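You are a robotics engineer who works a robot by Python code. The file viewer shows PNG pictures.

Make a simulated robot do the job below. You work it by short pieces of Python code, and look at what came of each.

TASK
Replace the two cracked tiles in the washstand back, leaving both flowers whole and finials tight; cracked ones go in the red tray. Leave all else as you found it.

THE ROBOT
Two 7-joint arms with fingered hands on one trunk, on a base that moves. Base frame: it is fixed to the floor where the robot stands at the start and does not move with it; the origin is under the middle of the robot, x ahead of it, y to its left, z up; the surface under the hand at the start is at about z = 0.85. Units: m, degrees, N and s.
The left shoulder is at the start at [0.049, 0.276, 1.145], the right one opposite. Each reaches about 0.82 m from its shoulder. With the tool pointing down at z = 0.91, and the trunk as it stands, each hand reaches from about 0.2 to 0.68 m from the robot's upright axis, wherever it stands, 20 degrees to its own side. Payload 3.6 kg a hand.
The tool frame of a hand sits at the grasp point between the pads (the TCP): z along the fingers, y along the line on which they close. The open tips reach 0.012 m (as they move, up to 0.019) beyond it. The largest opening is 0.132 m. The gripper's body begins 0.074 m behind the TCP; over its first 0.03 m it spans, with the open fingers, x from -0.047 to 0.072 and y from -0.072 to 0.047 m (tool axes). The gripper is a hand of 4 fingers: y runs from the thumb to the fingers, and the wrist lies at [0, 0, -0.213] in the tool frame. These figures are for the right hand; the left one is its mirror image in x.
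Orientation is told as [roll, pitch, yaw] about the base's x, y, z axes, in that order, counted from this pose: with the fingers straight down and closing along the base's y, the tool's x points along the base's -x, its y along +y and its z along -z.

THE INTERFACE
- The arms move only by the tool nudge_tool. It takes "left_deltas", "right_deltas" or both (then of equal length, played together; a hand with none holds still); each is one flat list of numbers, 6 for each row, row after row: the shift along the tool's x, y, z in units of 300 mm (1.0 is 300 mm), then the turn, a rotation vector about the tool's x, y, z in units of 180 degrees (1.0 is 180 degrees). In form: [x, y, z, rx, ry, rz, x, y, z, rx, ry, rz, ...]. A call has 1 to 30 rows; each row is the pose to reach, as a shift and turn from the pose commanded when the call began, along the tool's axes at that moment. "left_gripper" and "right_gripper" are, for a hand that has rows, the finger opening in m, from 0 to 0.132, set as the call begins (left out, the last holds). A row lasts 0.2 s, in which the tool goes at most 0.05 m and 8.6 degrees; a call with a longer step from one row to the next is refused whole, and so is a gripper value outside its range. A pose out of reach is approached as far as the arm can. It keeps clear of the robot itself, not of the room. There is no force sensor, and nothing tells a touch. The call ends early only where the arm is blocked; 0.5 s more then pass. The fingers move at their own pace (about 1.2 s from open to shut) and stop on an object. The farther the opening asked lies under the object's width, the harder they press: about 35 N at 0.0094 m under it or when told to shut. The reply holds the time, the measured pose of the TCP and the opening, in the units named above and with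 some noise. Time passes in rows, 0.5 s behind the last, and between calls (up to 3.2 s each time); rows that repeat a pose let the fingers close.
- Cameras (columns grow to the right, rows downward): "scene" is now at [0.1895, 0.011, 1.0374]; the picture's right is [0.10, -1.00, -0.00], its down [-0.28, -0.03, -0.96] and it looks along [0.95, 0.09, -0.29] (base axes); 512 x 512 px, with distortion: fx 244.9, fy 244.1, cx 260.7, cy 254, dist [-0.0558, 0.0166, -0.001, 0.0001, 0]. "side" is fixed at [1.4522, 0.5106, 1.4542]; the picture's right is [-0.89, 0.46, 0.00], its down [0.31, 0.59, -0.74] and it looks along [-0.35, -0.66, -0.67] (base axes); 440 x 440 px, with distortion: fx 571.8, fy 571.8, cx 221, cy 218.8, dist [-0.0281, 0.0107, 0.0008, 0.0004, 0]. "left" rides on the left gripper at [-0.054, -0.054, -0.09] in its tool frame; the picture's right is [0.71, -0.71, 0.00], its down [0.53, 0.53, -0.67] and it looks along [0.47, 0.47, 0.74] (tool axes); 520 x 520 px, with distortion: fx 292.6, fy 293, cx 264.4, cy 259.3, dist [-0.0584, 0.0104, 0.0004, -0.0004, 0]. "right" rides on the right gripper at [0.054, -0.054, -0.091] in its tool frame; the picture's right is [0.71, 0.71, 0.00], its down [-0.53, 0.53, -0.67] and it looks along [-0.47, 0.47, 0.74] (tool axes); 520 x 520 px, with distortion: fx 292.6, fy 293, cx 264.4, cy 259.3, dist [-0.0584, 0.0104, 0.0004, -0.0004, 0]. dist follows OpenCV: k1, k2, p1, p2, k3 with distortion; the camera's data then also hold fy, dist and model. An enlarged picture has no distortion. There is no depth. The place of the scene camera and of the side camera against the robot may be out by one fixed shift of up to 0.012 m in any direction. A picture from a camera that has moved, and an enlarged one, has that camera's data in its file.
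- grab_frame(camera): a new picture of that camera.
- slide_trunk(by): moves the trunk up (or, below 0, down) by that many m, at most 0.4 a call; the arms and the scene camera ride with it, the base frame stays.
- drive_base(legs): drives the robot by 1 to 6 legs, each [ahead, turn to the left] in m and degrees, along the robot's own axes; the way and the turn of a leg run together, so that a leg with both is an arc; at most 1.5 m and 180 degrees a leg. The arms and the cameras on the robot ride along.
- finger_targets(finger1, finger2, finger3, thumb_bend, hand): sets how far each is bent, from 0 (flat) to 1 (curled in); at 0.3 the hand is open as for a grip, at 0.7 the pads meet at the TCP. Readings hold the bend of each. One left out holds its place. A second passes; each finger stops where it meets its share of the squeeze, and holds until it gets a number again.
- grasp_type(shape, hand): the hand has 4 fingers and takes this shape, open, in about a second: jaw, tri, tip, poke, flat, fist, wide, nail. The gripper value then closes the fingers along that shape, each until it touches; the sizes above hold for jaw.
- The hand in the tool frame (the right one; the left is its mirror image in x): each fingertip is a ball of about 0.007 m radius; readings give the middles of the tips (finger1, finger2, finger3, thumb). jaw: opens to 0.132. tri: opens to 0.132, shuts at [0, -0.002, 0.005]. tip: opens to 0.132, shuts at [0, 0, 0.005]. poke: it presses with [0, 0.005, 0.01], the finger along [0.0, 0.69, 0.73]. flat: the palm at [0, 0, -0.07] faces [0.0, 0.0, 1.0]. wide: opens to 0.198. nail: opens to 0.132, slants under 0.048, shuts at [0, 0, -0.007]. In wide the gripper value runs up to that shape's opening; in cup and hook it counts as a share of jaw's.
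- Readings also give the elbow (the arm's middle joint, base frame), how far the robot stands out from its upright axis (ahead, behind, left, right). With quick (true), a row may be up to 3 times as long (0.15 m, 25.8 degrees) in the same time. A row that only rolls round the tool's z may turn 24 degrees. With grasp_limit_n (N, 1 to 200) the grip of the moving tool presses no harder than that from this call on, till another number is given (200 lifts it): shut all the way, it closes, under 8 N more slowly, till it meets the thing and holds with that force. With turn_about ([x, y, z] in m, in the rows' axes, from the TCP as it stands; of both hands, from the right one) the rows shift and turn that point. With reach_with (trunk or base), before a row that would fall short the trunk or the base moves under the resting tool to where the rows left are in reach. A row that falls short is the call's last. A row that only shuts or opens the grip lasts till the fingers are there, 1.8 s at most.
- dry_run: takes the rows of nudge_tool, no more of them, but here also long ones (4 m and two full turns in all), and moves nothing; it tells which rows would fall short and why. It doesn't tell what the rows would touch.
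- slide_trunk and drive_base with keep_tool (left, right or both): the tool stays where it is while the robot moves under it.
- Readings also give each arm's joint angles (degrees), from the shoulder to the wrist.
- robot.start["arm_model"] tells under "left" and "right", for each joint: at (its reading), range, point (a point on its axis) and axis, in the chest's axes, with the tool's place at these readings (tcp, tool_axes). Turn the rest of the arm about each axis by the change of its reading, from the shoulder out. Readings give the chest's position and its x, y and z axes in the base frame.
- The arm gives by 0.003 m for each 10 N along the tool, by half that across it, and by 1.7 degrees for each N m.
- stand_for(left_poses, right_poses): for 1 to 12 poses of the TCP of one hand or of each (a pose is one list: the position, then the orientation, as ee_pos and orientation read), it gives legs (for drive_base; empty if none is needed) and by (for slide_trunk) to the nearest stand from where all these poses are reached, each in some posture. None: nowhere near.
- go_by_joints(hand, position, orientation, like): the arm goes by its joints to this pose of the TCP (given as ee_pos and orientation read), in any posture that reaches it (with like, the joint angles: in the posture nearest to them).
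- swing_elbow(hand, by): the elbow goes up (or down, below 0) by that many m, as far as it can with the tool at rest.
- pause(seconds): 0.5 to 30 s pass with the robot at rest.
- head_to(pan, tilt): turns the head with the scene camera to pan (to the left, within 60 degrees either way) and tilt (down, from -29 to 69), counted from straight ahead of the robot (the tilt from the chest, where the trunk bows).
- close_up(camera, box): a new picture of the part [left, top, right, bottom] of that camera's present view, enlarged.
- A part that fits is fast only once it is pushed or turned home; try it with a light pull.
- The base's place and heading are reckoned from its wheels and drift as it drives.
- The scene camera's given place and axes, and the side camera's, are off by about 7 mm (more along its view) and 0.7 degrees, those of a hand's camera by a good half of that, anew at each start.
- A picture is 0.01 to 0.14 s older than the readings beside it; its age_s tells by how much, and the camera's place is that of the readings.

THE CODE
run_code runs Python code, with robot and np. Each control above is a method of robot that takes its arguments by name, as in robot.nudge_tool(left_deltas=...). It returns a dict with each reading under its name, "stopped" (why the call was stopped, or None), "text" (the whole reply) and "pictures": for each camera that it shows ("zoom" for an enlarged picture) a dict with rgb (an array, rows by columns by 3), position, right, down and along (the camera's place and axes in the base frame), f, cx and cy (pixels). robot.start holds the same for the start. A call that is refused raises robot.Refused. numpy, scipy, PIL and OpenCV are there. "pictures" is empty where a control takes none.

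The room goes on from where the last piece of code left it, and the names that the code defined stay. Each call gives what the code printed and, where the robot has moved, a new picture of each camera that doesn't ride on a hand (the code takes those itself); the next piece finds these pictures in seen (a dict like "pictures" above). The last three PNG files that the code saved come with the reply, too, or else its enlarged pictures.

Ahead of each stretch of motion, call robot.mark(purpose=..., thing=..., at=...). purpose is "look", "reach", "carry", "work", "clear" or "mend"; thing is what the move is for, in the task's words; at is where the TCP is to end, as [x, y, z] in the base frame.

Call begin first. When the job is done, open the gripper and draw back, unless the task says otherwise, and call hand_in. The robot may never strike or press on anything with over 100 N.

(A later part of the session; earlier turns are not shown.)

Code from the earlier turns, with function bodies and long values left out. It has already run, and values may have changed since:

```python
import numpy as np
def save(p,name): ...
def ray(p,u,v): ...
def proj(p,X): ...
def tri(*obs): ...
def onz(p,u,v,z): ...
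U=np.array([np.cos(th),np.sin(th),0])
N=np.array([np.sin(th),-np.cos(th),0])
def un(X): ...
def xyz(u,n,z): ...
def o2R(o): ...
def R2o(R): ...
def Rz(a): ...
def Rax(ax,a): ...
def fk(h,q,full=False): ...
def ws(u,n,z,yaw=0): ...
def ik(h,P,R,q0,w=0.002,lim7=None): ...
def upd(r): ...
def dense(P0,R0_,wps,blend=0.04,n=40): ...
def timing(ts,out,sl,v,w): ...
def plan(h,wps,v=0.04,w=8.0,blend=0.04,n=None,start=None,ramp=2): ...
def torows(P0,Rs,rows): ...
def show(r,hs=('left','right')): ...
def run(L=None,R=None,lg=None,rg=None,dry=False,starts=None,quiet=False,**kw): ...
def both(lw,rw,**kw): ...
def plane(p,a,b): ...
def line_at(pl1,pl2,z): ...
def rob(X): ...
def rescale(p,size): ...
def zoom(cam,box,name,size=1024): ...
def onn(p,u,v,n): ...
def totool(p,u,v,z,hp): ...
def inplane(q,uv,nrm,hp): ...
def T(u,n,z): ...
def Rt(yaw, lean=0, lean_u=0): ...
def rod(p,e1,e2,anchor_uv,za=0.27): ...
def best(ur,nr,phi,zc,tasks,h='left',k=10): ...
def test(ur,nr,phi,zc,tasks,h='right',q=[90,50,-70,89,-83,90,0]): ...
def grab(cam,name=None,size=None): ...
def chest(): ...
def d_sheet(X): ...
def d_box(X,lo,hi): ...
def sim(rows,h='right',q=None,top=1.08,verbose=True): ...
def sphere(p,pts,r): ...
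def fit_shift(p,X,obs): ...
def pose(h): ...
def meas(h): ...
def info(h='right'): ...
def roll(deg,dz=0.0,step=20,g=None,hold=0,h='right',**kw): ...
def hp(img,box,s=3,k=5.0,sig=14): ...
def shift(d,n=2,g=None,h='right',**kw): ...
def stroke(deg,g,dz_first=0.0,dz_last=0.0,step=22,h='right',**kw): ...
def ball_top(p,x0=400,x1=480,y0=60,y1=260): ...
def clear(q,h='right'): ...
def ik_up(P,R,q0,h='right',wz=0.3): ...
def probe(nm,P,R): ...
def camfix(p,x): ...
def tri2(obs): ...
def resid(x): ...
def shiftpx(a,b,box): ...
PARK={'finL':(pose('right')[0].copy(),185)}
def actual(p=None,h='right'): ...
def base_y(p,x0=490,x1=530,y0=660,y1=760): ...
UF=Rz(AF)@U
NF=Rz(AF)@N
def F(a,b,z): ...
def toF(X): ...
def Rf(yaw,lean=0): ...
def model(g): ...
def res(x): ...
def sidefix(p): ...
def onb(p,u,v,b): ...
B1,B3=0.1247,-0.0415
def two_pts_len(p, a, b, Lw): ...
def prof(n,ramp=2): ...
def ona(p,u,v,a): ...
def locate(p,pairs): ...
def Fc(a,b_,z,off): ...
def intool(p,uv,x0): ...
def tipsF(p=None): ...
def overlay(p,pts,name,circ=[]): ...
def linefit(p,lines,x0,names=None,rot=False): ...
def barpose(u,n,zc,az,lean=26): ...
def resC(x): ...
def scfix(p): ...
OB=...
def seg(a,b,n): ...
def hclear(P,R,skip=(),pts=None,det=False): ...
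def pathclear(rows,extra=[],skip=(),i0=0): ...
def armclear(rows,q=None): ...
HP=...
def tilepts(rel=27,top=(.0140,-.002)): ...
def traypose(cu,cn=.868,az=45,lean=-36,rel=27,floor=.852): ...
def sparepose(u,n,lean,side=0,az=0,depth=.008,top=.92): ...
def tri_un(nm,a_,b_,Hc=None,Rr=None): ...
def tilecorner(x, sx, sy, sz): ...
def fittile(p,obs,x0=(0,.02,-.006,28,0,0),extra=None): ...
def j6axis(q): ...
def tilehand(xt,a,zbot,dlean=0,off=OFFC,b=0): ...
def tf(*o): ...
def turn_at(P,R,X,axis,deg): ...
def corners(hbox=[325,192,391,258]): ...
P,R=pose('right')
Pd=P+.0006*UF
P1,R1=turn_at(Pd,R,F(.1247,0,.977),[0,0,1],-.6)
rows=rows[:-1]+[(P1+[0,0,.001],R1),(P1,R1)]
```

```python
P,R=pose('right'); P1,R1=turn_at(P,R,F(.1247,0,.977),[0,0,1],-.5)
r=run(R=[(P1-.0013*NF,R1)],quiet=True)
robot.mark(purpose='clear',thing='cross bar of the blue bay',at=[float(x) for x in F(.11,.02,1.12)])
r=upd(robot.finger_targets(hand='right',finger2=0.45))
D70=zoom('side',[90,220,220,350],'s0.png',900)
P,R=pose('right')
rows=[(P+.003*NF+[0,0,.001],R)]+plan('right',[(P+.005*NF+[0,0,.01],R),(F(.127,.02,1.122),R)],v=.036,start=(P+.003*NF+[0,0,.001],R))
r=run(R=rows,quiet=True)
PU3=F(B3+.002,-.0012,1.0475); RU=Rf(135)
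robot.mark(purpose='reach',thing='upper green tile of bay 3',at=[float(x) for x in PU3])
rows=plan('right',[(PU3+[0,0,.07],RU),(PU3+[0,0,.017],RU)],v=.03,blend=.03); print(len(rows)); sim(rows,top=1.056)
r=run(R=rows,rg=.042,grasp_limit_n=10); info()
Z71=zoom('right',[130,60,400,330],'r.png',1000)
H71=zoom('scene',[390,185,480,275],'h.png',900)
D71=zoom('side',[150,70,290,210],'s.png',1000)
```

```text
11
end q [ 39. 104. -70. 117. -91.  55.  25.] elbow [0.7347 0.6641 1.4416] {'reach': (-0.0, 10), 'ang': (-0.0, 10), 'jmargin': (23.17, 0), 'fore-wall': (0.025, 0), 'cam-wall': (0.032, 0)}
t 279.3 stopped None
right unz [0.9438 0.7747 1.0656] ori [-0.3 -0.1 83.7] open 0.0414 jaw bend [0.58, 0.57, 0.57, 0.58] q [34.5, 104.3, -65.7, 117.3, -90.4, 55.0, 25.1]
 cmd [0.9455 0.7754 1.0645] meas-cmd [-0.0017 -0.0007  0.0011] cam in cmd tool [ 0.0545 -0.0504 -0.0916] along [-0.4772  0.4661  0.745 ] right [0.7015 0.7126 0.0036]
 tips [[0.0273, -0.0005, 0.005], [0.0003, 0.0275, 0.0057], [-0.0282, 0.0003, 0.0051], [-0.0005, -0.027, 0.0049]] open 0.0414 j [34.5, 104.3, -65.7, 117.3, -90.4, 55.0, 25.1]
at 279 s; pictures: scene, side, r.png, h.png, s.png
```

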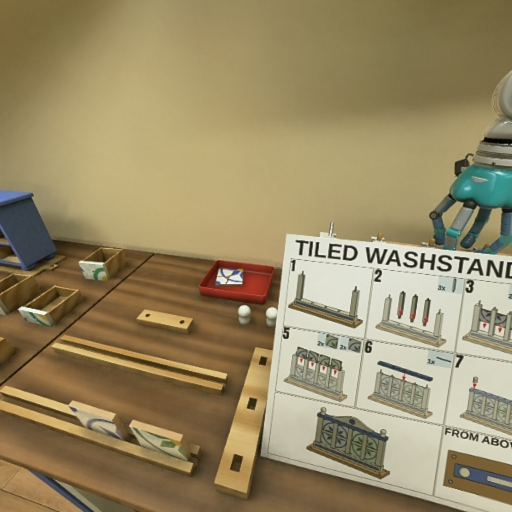

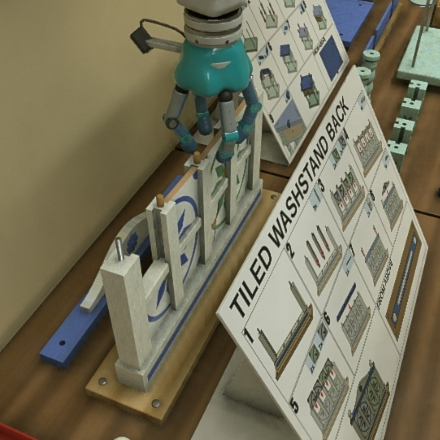

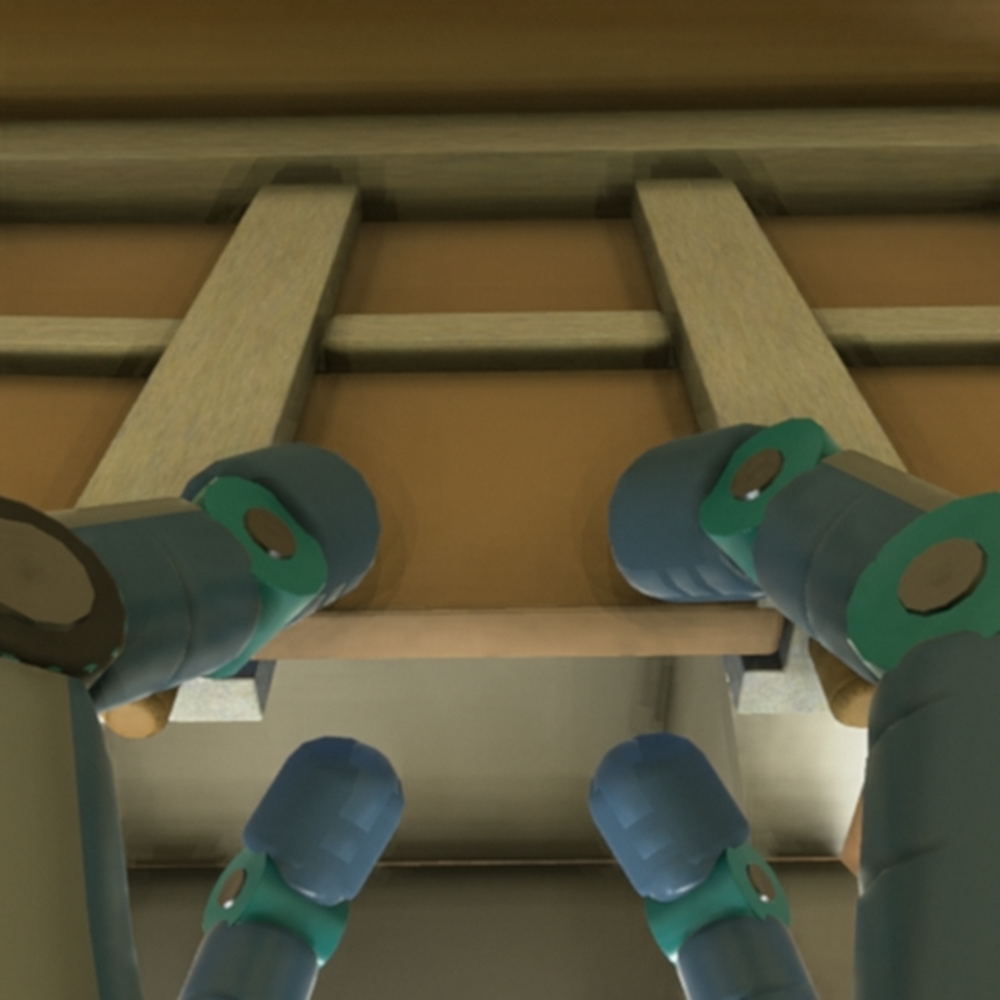

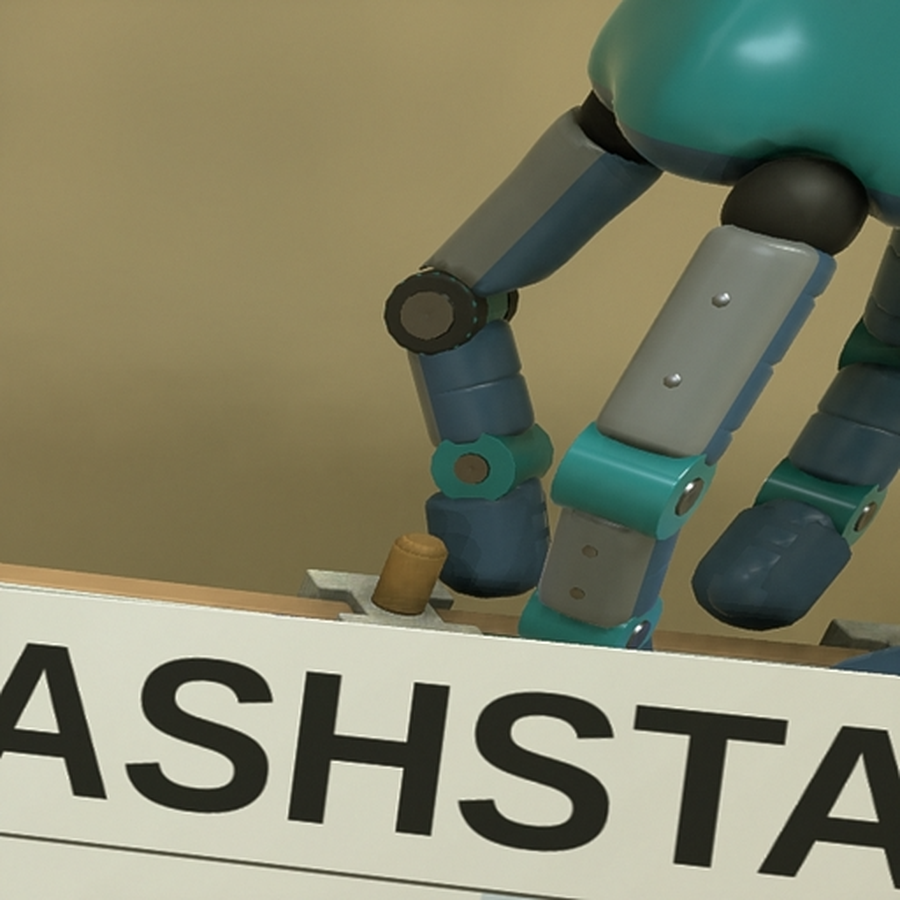

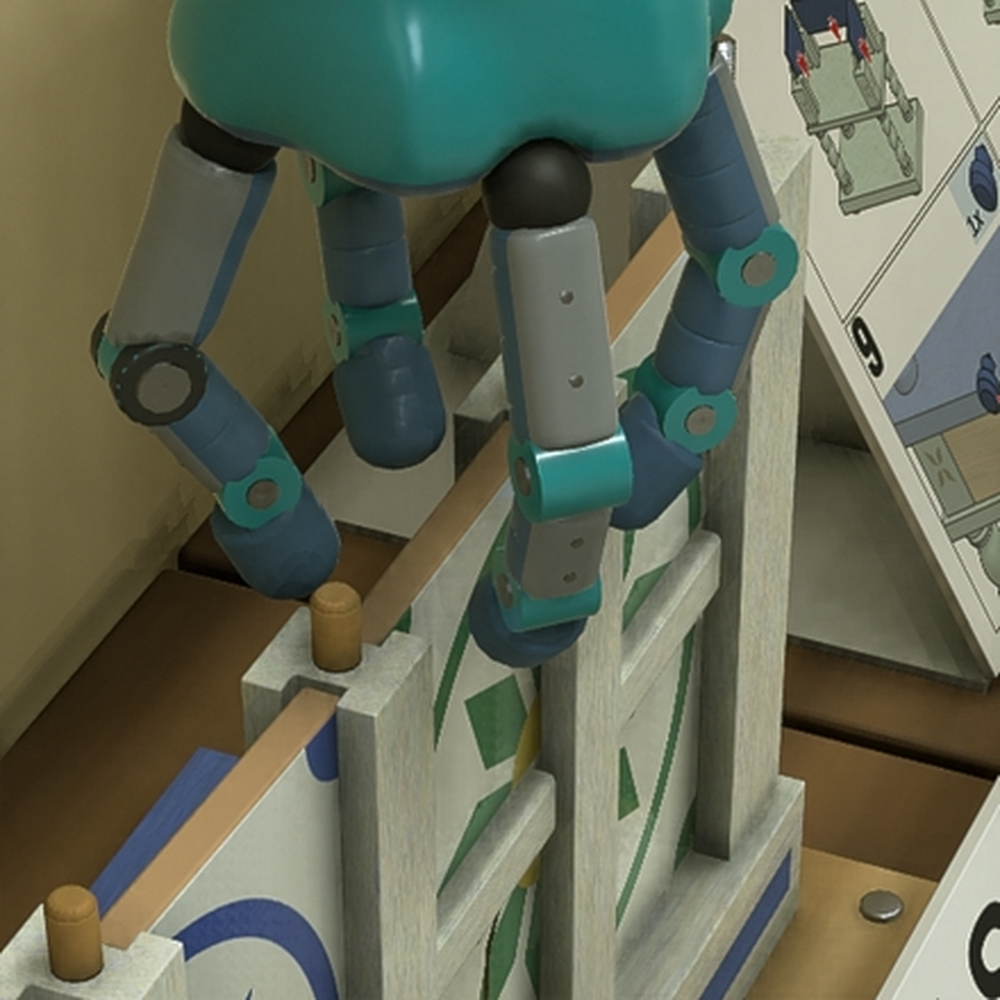

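```python
A_,B_=two_pts_len(Z71,(262,720),(738,712),.0616); print('muntin front inner corners',toF(A_).round(4),toF(B_).round(4))
zt_=(A_[2]+B_[2])/2-.0025
print('tile top back/front',toF(onz(Z71,500,608,zt_)).round(4),toF(onz(Z71,500,657,zt_)).round(4))
Pa,Ra=actual(Z71); print('TCP',toF(Pa).round(4))
n1,n2=two_pts_len(Z71,(305,518),(686,518),.0386); f1,f2=two_pts_len(Z71,(333,800),(660,797),.0392); print(toF((n1+n2)/2).round(4),toF((f1+f2)/2).round(4))
Dc=sidefix(D71)
for nm,o in [('thumb',((Dc,285,545),(Z71,305,518))),('back right',((Dc,395,420),(Z71,686,518))),('front left',((Dc,520,620),(Z71,333,800))),('front right',((Dc,630,485),(Z71,660,797))),('peg',((Dc,336,597),(Z71,135,718)))]:
    print(nm,*tf(*o))
```

```text
muntin front inner corners [-0.0107 -0.0151  1.0534] [-0.0723 -0.0141  1.0534]
tile top back/front [-0.0417  0.0005  1.0509] [-0.0417 -0.007   1.0509]
TCP [-0.042  -0.0034  1.0657]
[-0.0414  0.0193  1.0623] [-0.0412 -0.0155  1.0675]
thumb [-0.0211  0.0184  1.0594] 0.0006
back right [-0.0613  0.0176  1.0594] 0.0
front left [-0.019  -0.0244  1.0581] 0.0007
front right [-0.0627 -0.0254  1.057 ] 0.0004
peg [-0.0007 -0.0011  1.0681] 0.001
at 279 s; pictures: none, as the robot has not moved
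```

```python
PU3=PU3+.0015*NF; P,R=pose('right')
r=run(R=plan('right',[(PU3,RU)],v=.008),quiet=True)
r=run(R=[(PU3,RU)],rg=0.0,grasp_limit_n=10,quiet=True); info()
Z72=zoom('right',[130,60,400,330],'r0.png',1000)
robot.mark(purpose='carry',thing='upper green tile of bay 3, to the rack',at=[float(x) for x in T(1.45,.586,.913)])
r=run(R=plan('right',[(PU3+[0,0,.075],RU)],v=.018),quiet=True); info()
Z73=zoom('right',[130,60,400,330],'r.png',1000)
H73=zoom('scene',[415,175,505,265],'h.png',900)
D73=zoom('side',[150,70,290,210],'s.png',1000)
```

```text
cmd [0.9455 0.7769 1.0475] meas-cmd [-0.002  -0.0011  0.0003] cam in cmd tool [ 0.0555 -0.0514 -0.0903] along [-0.4782  0.4649  0.7451] right [0.7007 0.7135 0.0045]
 tips [[0.0129, -0.0004, 0.0048], [0.0003, 0.0112, 0.0052], [-0.011, 0.0008, 0.0051], [-0.0003, -0.0114, 0.0043]] open 0.011 j [33.4, 101.9, -66.4, 115.4, -92.4, 53.9, 25.5]
 cmd [0.9455 0.7769 1.1225] meas-cmd [-0.0003  0.0002 -0.0005] cam in cmd tool [ 0.056  -0.0536 -0.0893] along [-0.4794  0.4653  0.744 ] right [0.7021 0.712  0.0071]
 tips [[0.0129, -0.0004, 0.0048], [0.0003, 0.0112, 0.0052], [-0.011, 0.0008, 0.0051], [-0.0003, -0.0114, 0.0043]] open 0.0111 j [37.6, 110.3, -61.3, 119.3, -82.6, 60.6, 21.6]
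at 284 s; pictures: scene, side, r.png, h.png, s.png
```

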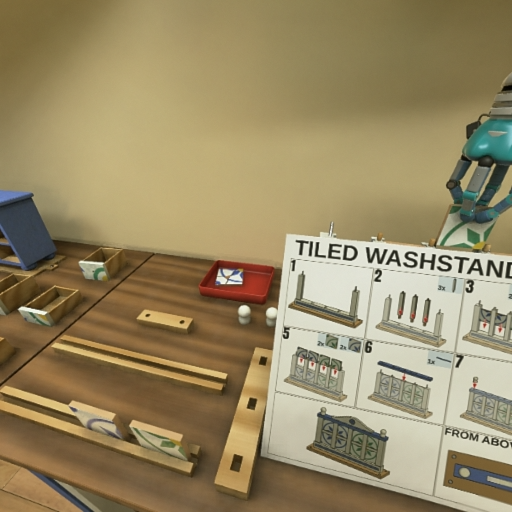

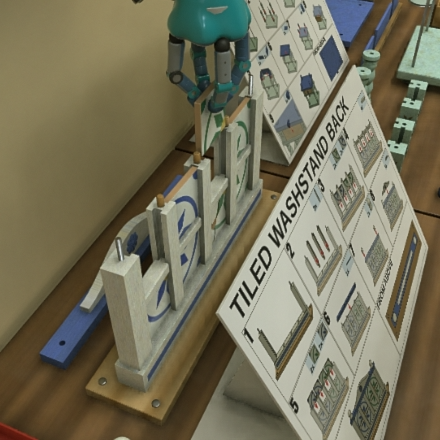

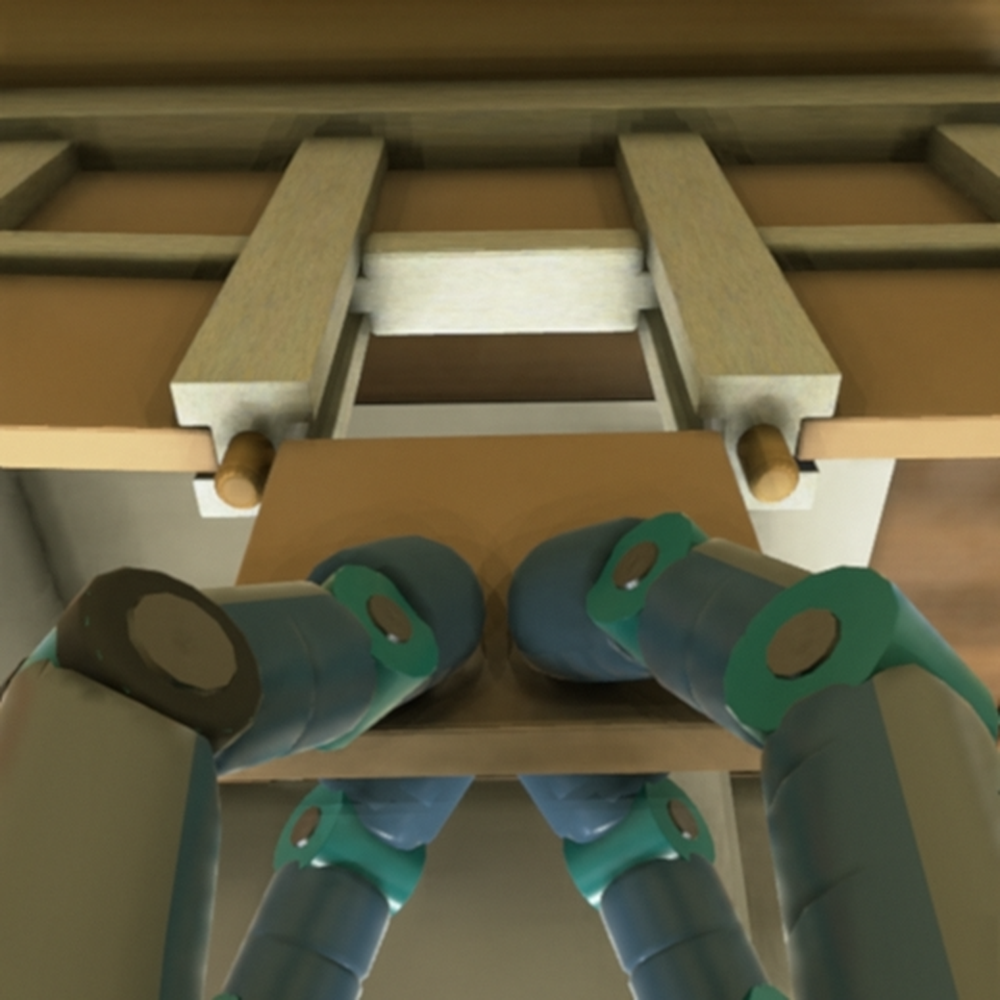

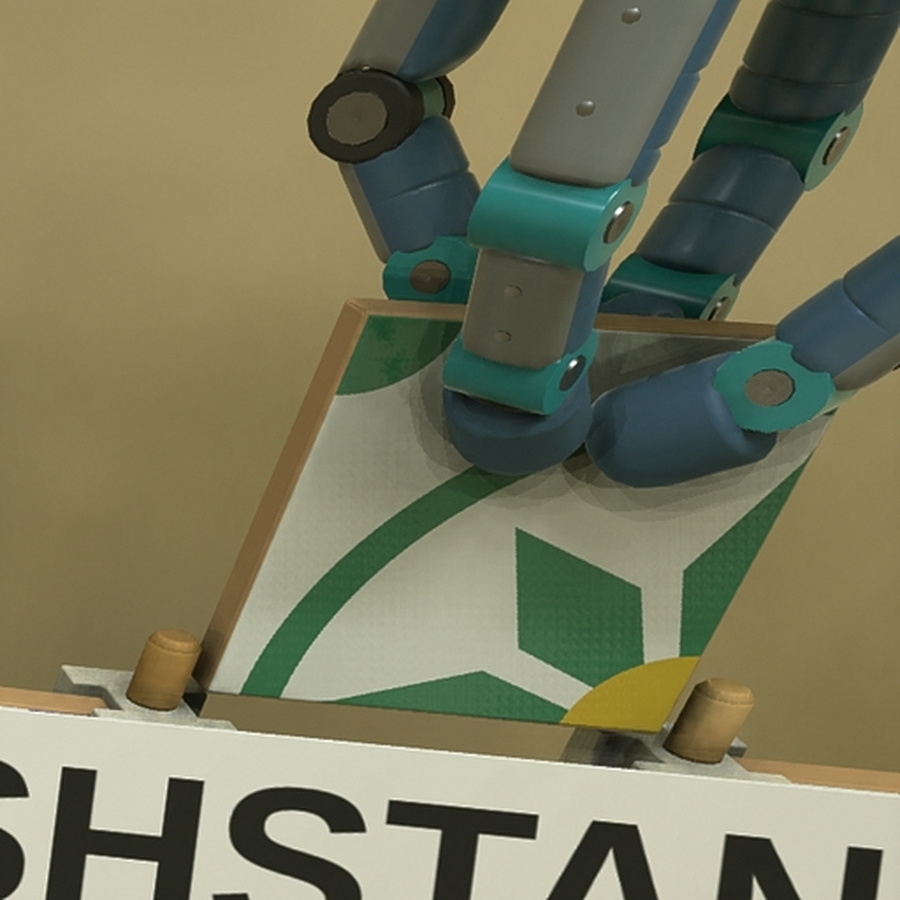

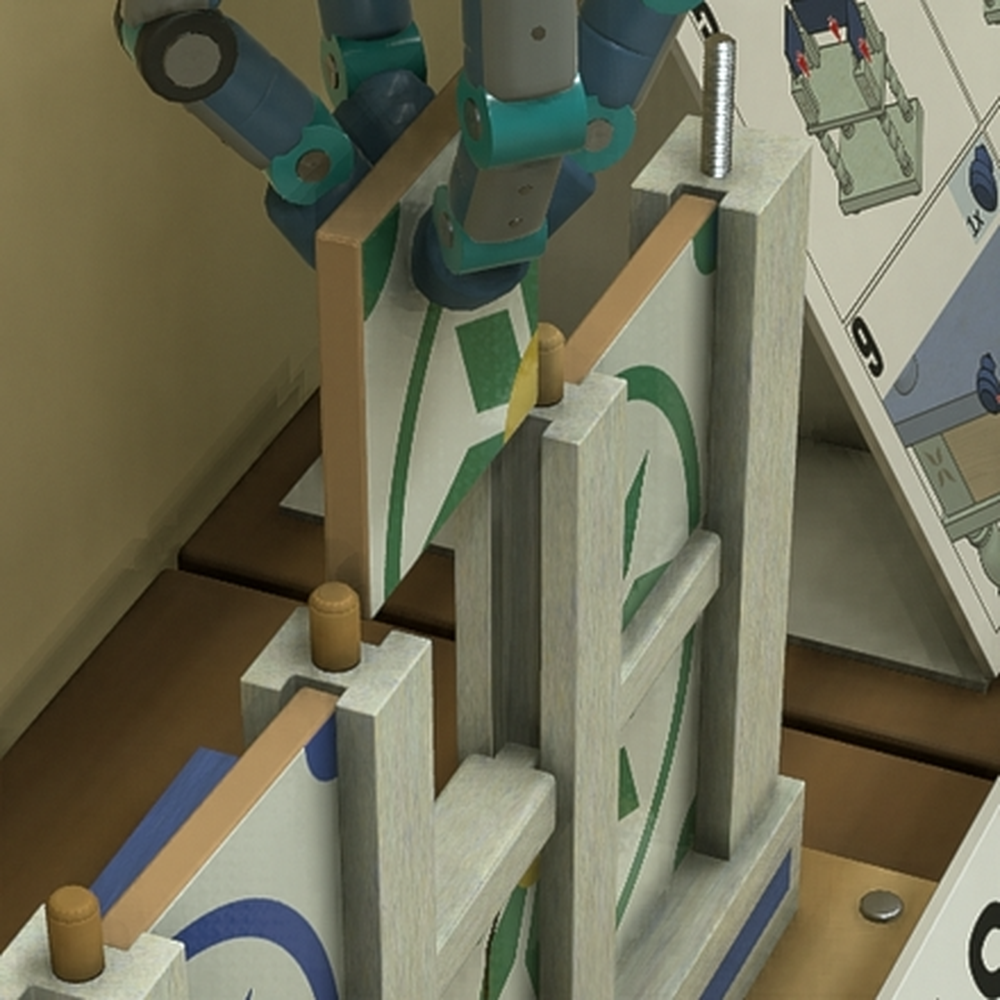

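```python
HPJ=[(np.array([sx*r_,sy*r_,z_]),rad) for sx,sy in((1,0),(-1,0),(0,1),(0,-1)) for r_,z_,rad in((.028,.005,.008),(.045,-.035,.01),(.035,-.075,.011))]+HP[-6:-1]
def pathclearJ(rows,extra=[],skip=(),i0=0):
    worst={}
    for i,(P,R) in enumerate(rows):
        if i<i0: continue
        for k,v in hclear(P,R,skip=skip,pts=HPJ+extra,det=True).items():
            if k not in worst or v<worst[k][0]: worst[k]=(v,i)
    return worst
OB.pop('bar',None)
PK3=T(1.40,.584,.913); RK=Rt(135)
P,R=pose('right')
tlJ=[(RU.T@(s_*UF)+[0,0,.0625],.004) for s_ in(-.034,.034)]
wps=[(P+[0,0,.06],RU),(T(1.26,.72,1.19),RU),(PK3+[0,0,.14]+.01*N,RK),(PK3+[0,0,.0195],RK)]
rows=plan('right',wps,v=.042,blend=.05)
print(len(rows),armclear(rows),pathclearJ(rows,extra=tlJ,i0=1)); print([un(p_).round(3).tolist() for p_,_ in rows]); q=sim(rows,top=1.056)
rows2=plan('right',[(PK3,RK),(PK3+[0,0,.05],RK),(PARK['up1'][0]+[0,0,.05],RU),(PARK['up1'][0],RU)],start=rows[-1]); print(armclear(rows2,q))
```

```text
19 ((0.047, 18), np.float64(0.0), array([  62.,   14.,  -77.,   60., -113.,   73.,   59.])) {'frame': (0.013, 1), 'brack': (0.0, 18)}
[[0.945, 0.777, 1.136], [0.948, 0.776, 1.164], [0.982, 0.77, 1.183], [1.023, 0.763, 1.184], [1.064, 0.755, 1.185], [1.105, 0.748, 1.186], [1.146, 0.741, 1.187], [1.187, 0.733, 1.188], [1.228, 0.725, 1.188], [1.265, 0.711, 1.178], [1.294, 0.69, 1.157], [1.319, 0.667, 1.133], [1.344, 0.645, 1.108], [1.369, 0.622, 1.084], [1.39, 0.602, 1.054], [1.4, 0.591, 1.015], [1.4, 0.587, 0.974], [1.4, 0.585, 0.946], [1.4, 0.584, 0.932]]
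end q [  62.   14.  -77.   60. -113.   73.   59.] elbow [1.129  0.6228 1.2393] {'reach': (-0.0, 18), 'ang': (-0.0, 18), 'jmargin': (20.445, 8)}
((0.043, 0), np.float64(0.0), array([  63.,   -2.,  -80.,   50., -115.,   72.,   67.]))
at 284 s; pictures: none, as the robot has not moved
```

```python
robot.mark(purpose='carry',thing='upper green tile of bay 3, to the rack',at=[float(x) for x in PK3])
r=run(R=rows); info()
Z74=zoom('right',[150,90,380,320],'r.png',1000)
H74=zoom('scene',[120,305,220,405],'h.png',1000)
```

```text
t 288.7 stopped None
right unz [1.3986 0.5854 0.9329] ori [ 0.   0.  84.6] open 0.011 jaw bend [0.68, 0.68, 0.68, 0.66] q [62.2, 14.3, -76.5, 61.5, -112.9, 73.6, 59.3]
 cmd [1.4    0.584  0.9325] meas-cmd [-0.0014  0.0014  0.0004] cam in cmd tool [ 0.0564 -0.0553 -0.09  ] along [-0.474   0.4701  0.7445] right [0.7059 0.7082 0.0023]
 tips [[0.0123, -0.0001, 0.0043], [0.0003, 0.0112, 0.0052], [-0.0109, -0.0005, 0.0047], [-0.0003, -0.0114, 0.0043]] open 0.011 j [62.2, 14.3, -76.5, 61.5, -112.9, 73.6, 59.3]
at 289 s; pictures: scene, side, r.png, h.png
```

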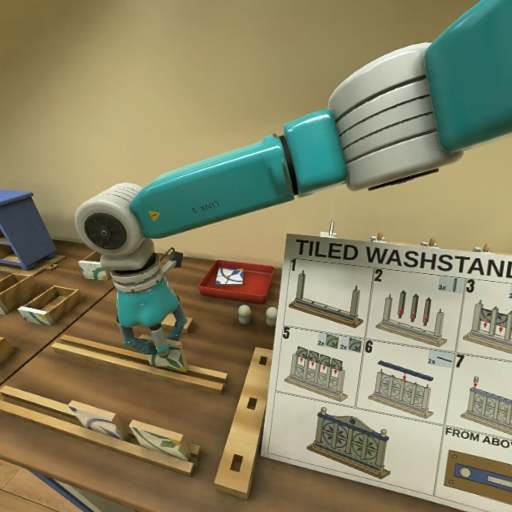

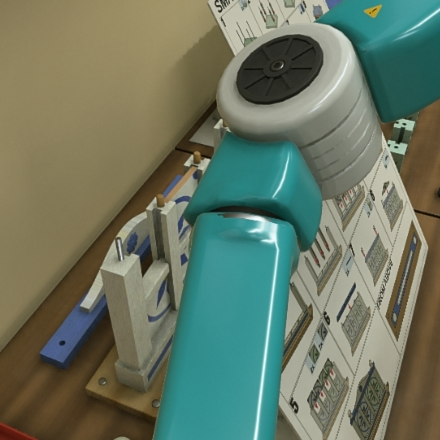

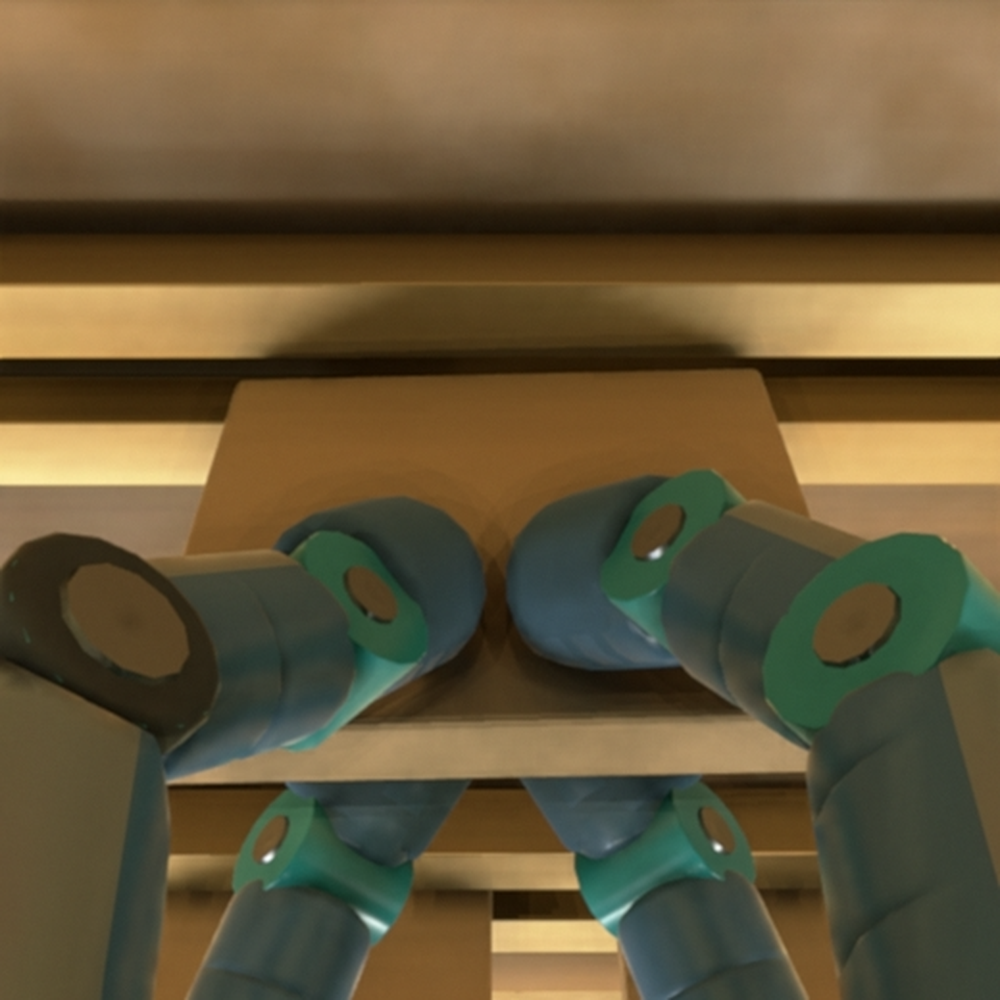

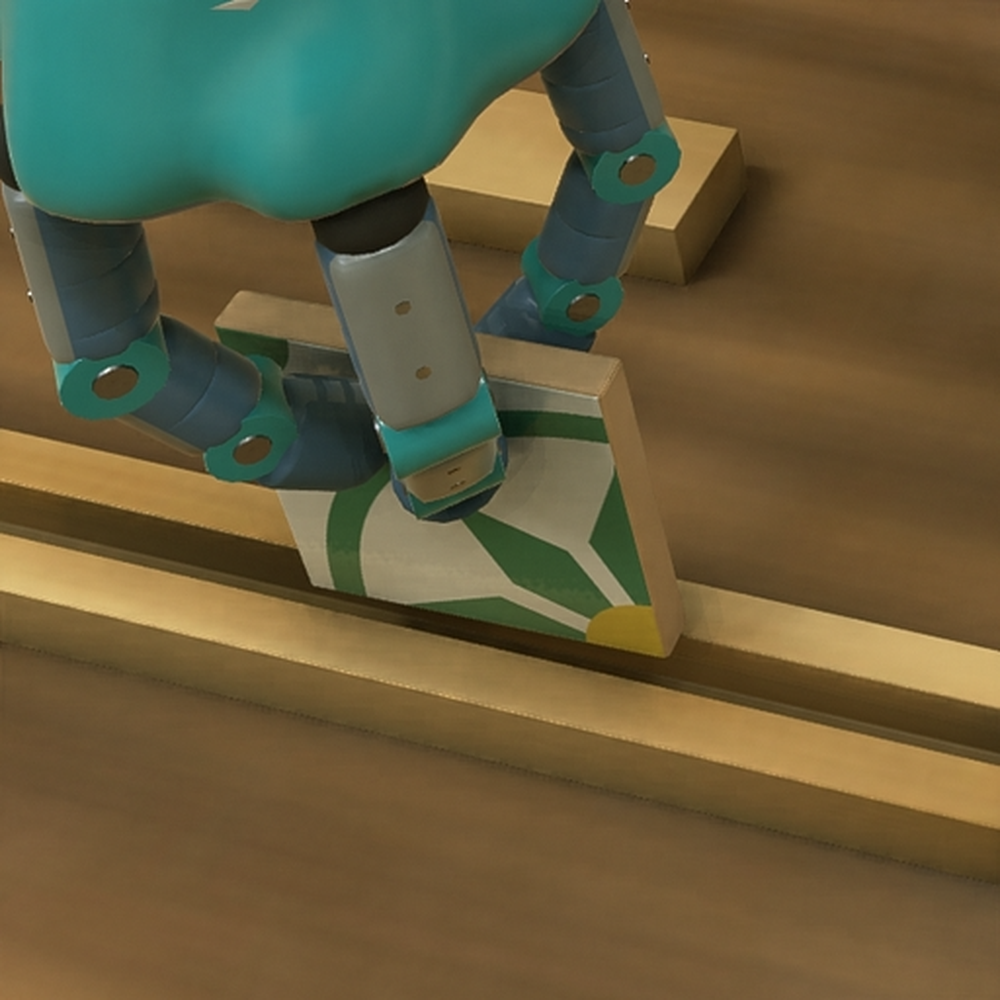

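```python
def uline(obs):
    # a line along U seen in several pictures -> (n,z)
    A=[];b_=[]
    for p,u,v in obs:
        o,d=ray(p,u,v); m=np.cross(d,U); m/=np.linalg.norm(m); A.append([m@N,m[2]]); b_.append(m@o)
    return np.linalg.lstsq(np.array(A),np.array(b_),rcond=None)[0].round(4)
Hc=scfix(H74)
print('slot back',uline([(Z74,760,358),(Hc,700,643)]),uline([(Z74,240,359),(Hc,280,546)]))
print('slot front',uline([(Z74,790,422),(Hc,640,680)]),uline([(Z74,210,423),(Hc,290,599)]))
print('tile bottom back right',un(tri((Z74,761,368),(Hc,682,632))[0]).round(4))
zb=un(tri((Z74,761,368),(Hc,682,632))[0])[2]
print('left back',un(onz(Z74,238,381,zb)).round(4),'front right',un(onz(Hc,668,658,zb)).round(4),'front left',un(onz(Hc,313,586,zb)).round(4))
```

```text
slot back [0.5902 0.8648] [0.5904 0.8655]
slot front [0.5811 0.8654] [0.5811 0.8657]
tile bottom back right [1.3646 0.59   0.8672]
left back [1.4345 0.5881 0.8672] front right [1.3645 0.5849 0.8672] front left [1.4342 0.5835 0.8672]
at 289 s; pictures: none, as the robot has not moved
```

```python
P,R=pose('right'); R1=Rz(-1.4)@R; P1=P-.001*N
r=run(R=[(P1,R1),(P1+[0,0,-.001],R1),(P1+[0,0,-.003],R1),(P1+[0,0,-.006],R1)],quiet=True); info()
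Z75=zoom('right',[150,90,380,320],'r.png',1000)
H75=zoom('scene',[120,305,220,405],'h.png',1000)
```

```text
cmd [1.4    0.583  0.9265] meas-cmd [-0.0009  0.0015  0.0017] cam in cmd tool [ 0.0564 -0.0558 -0.0911] along [-0.4745  0.4685  0.7453] right [0.704  0.7103 0.0016]
 tips [[0.0123, -0.0001, 0.0043], [0.0003, 0.0112, 0.0052], [-0.0105, 0.0004, 0.0054], [0.0006, -0.0109, 0.0043]] open 0.0114 j [61.8, 13.7, -76.6, 60.4, -113.2, 73.2, 60.3]
at 290 s; pictures: scene, side, r.png, h.png
```

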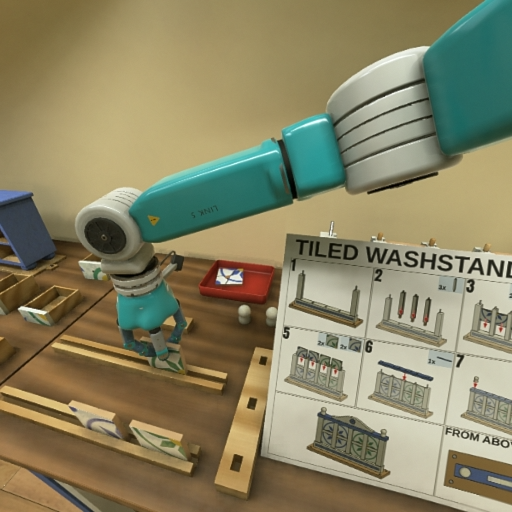

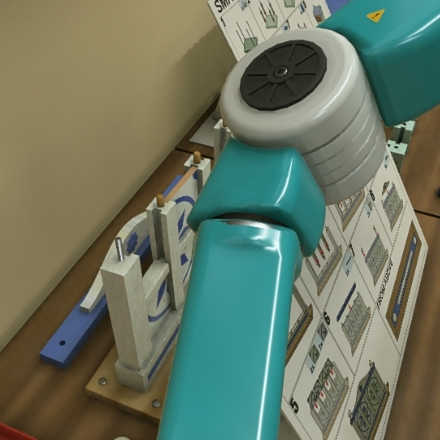

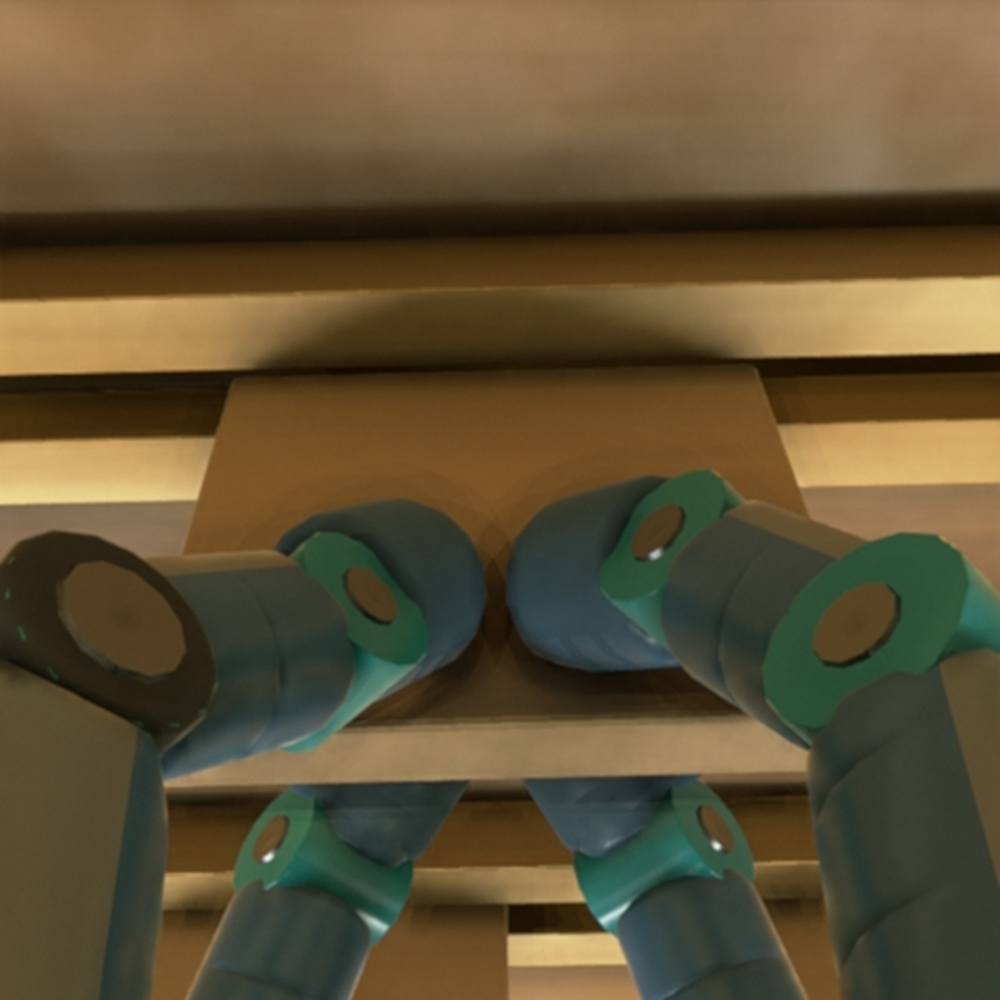

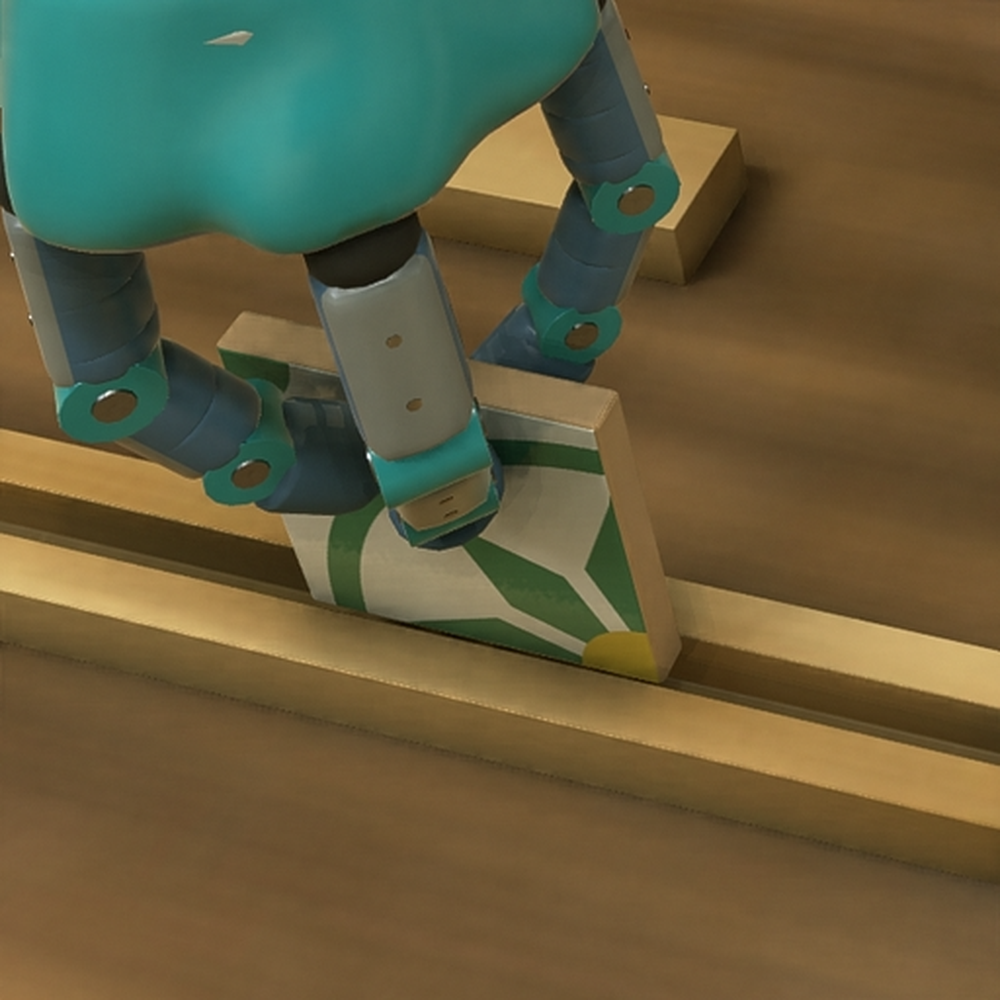

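```python
Hc=scfix(H75)
print('slot back',uline([(Z75,800,358),(Hc,700,643)]),uline([(Z75,200,372),(Hc,280,546)]))
print('slot front',uline([(Z75,790,424),(Hc,700,696)]),uline([(Z75,205,437),(Hc,290,599)]))
X=tri((Z75,756,364),(Hc,681,655))[0]; print('tile bottom back right',un(X).round(4)); zb=X[2]
print('left back',un(onz(Z75,234,378,zb)).round(4),'front right',un(onz(Hc,666,684,zb)).round(4))
Hz=zoom('scene',[170,355,200,385],'h.png',900)
print('top',un(onn(scfix(H74),601,398,.5827)).round(4),un(onn(Hc,596,430,.5817)).round(4))
```

```text
slot back [0.5906 0.8642] [0.591  0.8646]
slot front [0.5813 0.8644] [0.5818 0.8647]
tile bottom back right [1.3653 0.589  0.8618]
left back [1.4353 0.5888 0.8618] front right [1.365  0.5835 0.8618]
top [1.3627 0.5827 0.9391] [1.3643 0.5817 0.9323]
at 290 s; pictures: h.png
```

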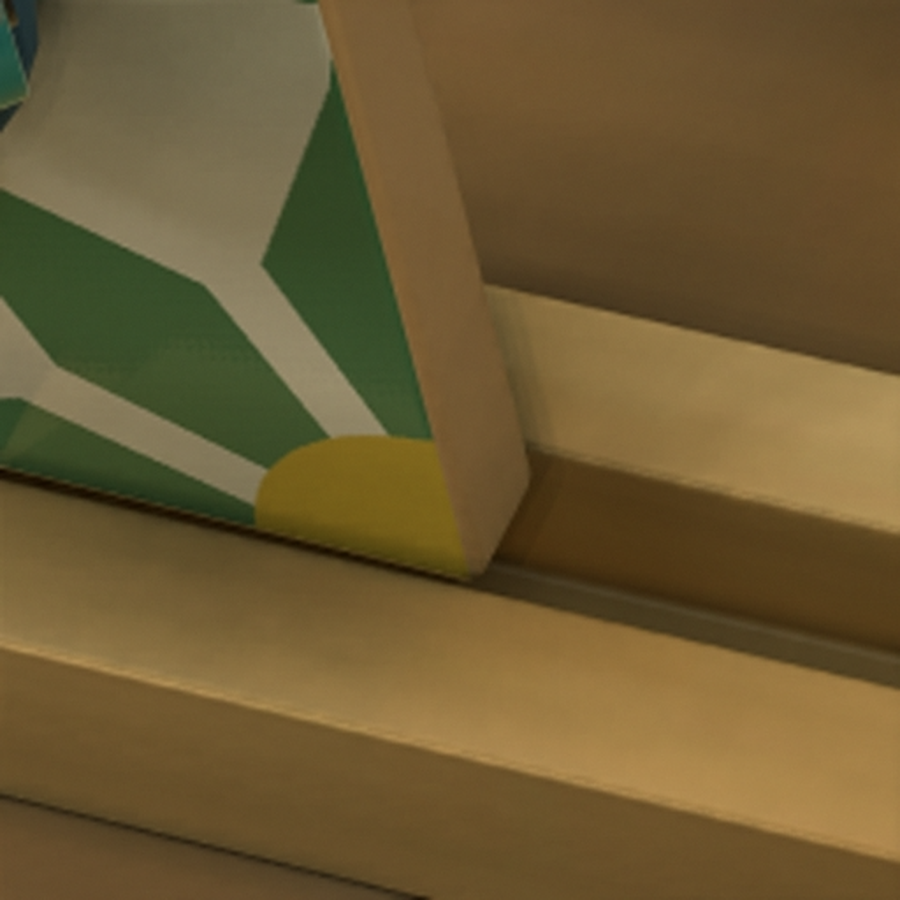

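```python
P,R=pose('right')
r=run(R=[(P+[0,0,dz],R) for dz in(-.003,-.007,-.009)],quiet=True); info()
PARK['up3']=tuple(x.copy() for x in pose('right'))
Z76=zoom('right',[150,90,380,320],'r0.png',1000)
robot.mark(purpose='clear',thing='upper green tile, standing in the rack',at=[float(x) for x in PARK['up3'][0]+[0,0,.04]])
P,R=pose('right'); r=run(R=[(P,R)],rg=.042,quiet=True)
PK1,RK1=PARK['up1']; PK1=PK1+[0,0,.001]
robot.mark(purpose='reach',thing='upper blue tile in the rack',at=[float(x) for x in PK1])
rows=plan('right',[(P+[0,0,.045],R),(PK1+[0,0,.048],RK1),(PK1,RK1)],v=.028,blend=.022); print([un(p_).round(3).tolist() for p_,_ in rows],armclear(rows))
r=run(R=rows); info()
Z77=zoom('right',[130,60,400,330],'r.png',1000)
H77=zoom('scene',[40,330,230,500],'h.png',1000)
```

```text
cmd [1.4    0.583  0.9175] meas-cmd [-0.0004  0.0016  0.0007] cam in cmd tool [ 0.0556 -0.0548 -0.0906] along [-0.4733  0.4695  0.7454] right [0.7054 0.7087 0.0015]
 tips [[0.0123, -0.0001, 0.0043], [0.0003, 0.0112, 0.0052], [-0.0105, 0.0004, 0.0054], [0.0006, -0.0109, 0.0043]] open 0.0113 j [61.2, 12.8, -76.9, 58.4, -113.4, 72.1, 59.5]
[[1.4, 0.583, 0.927], [1.4, 0.583, 0.945], [1.405, 0.566, 0.962], [1.414, 0.541, 0.962], [1.422, 0.515, 0.962], [1.431, 0.489, 0.961], [1.435, 0.475, 0.941], [1.435, 0.475, 0.923], [1.435, 0.475, 0.914]] ((0.044, 0), np.float64(0.0), array([  63.,   -2.,  -80.,   51., -115.,   72.,   67.]))
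t 295.4 stopped None
right unz [1.4341 0.4768 0.9152] ori [-0.1 -0.1 83.8] open 0.0415 jaw bend [0.57, 0.57, 0.57, 0.58] q [63.0, -1.6, -79.6, 51.9, -115.5, 72.5, 67.9]
 cmd [1.435  0.4752 0.914 ] meas-cmd [-0.0009  0.0016  0.0012] cam in cmd tool [ 0.054  -0.0548 -0.0903] along [-0.4775  0.4664  0.7446] right [0.7002 0.7139 0.0018]
 tips [[0.0268, 0.0005, 0.0046], [-0.0003, 0.0277, 0.0047], [-0.0284, 0.0, 0.0044], [0.0001, -0.0268, 0.006]] open 0.0415 j [63.0, -1.6, -79.6, 51.9, -115.5, 72.5, 67.9]
at 295 s; pictures: scene, side, r0.png, r.png, h.png
```

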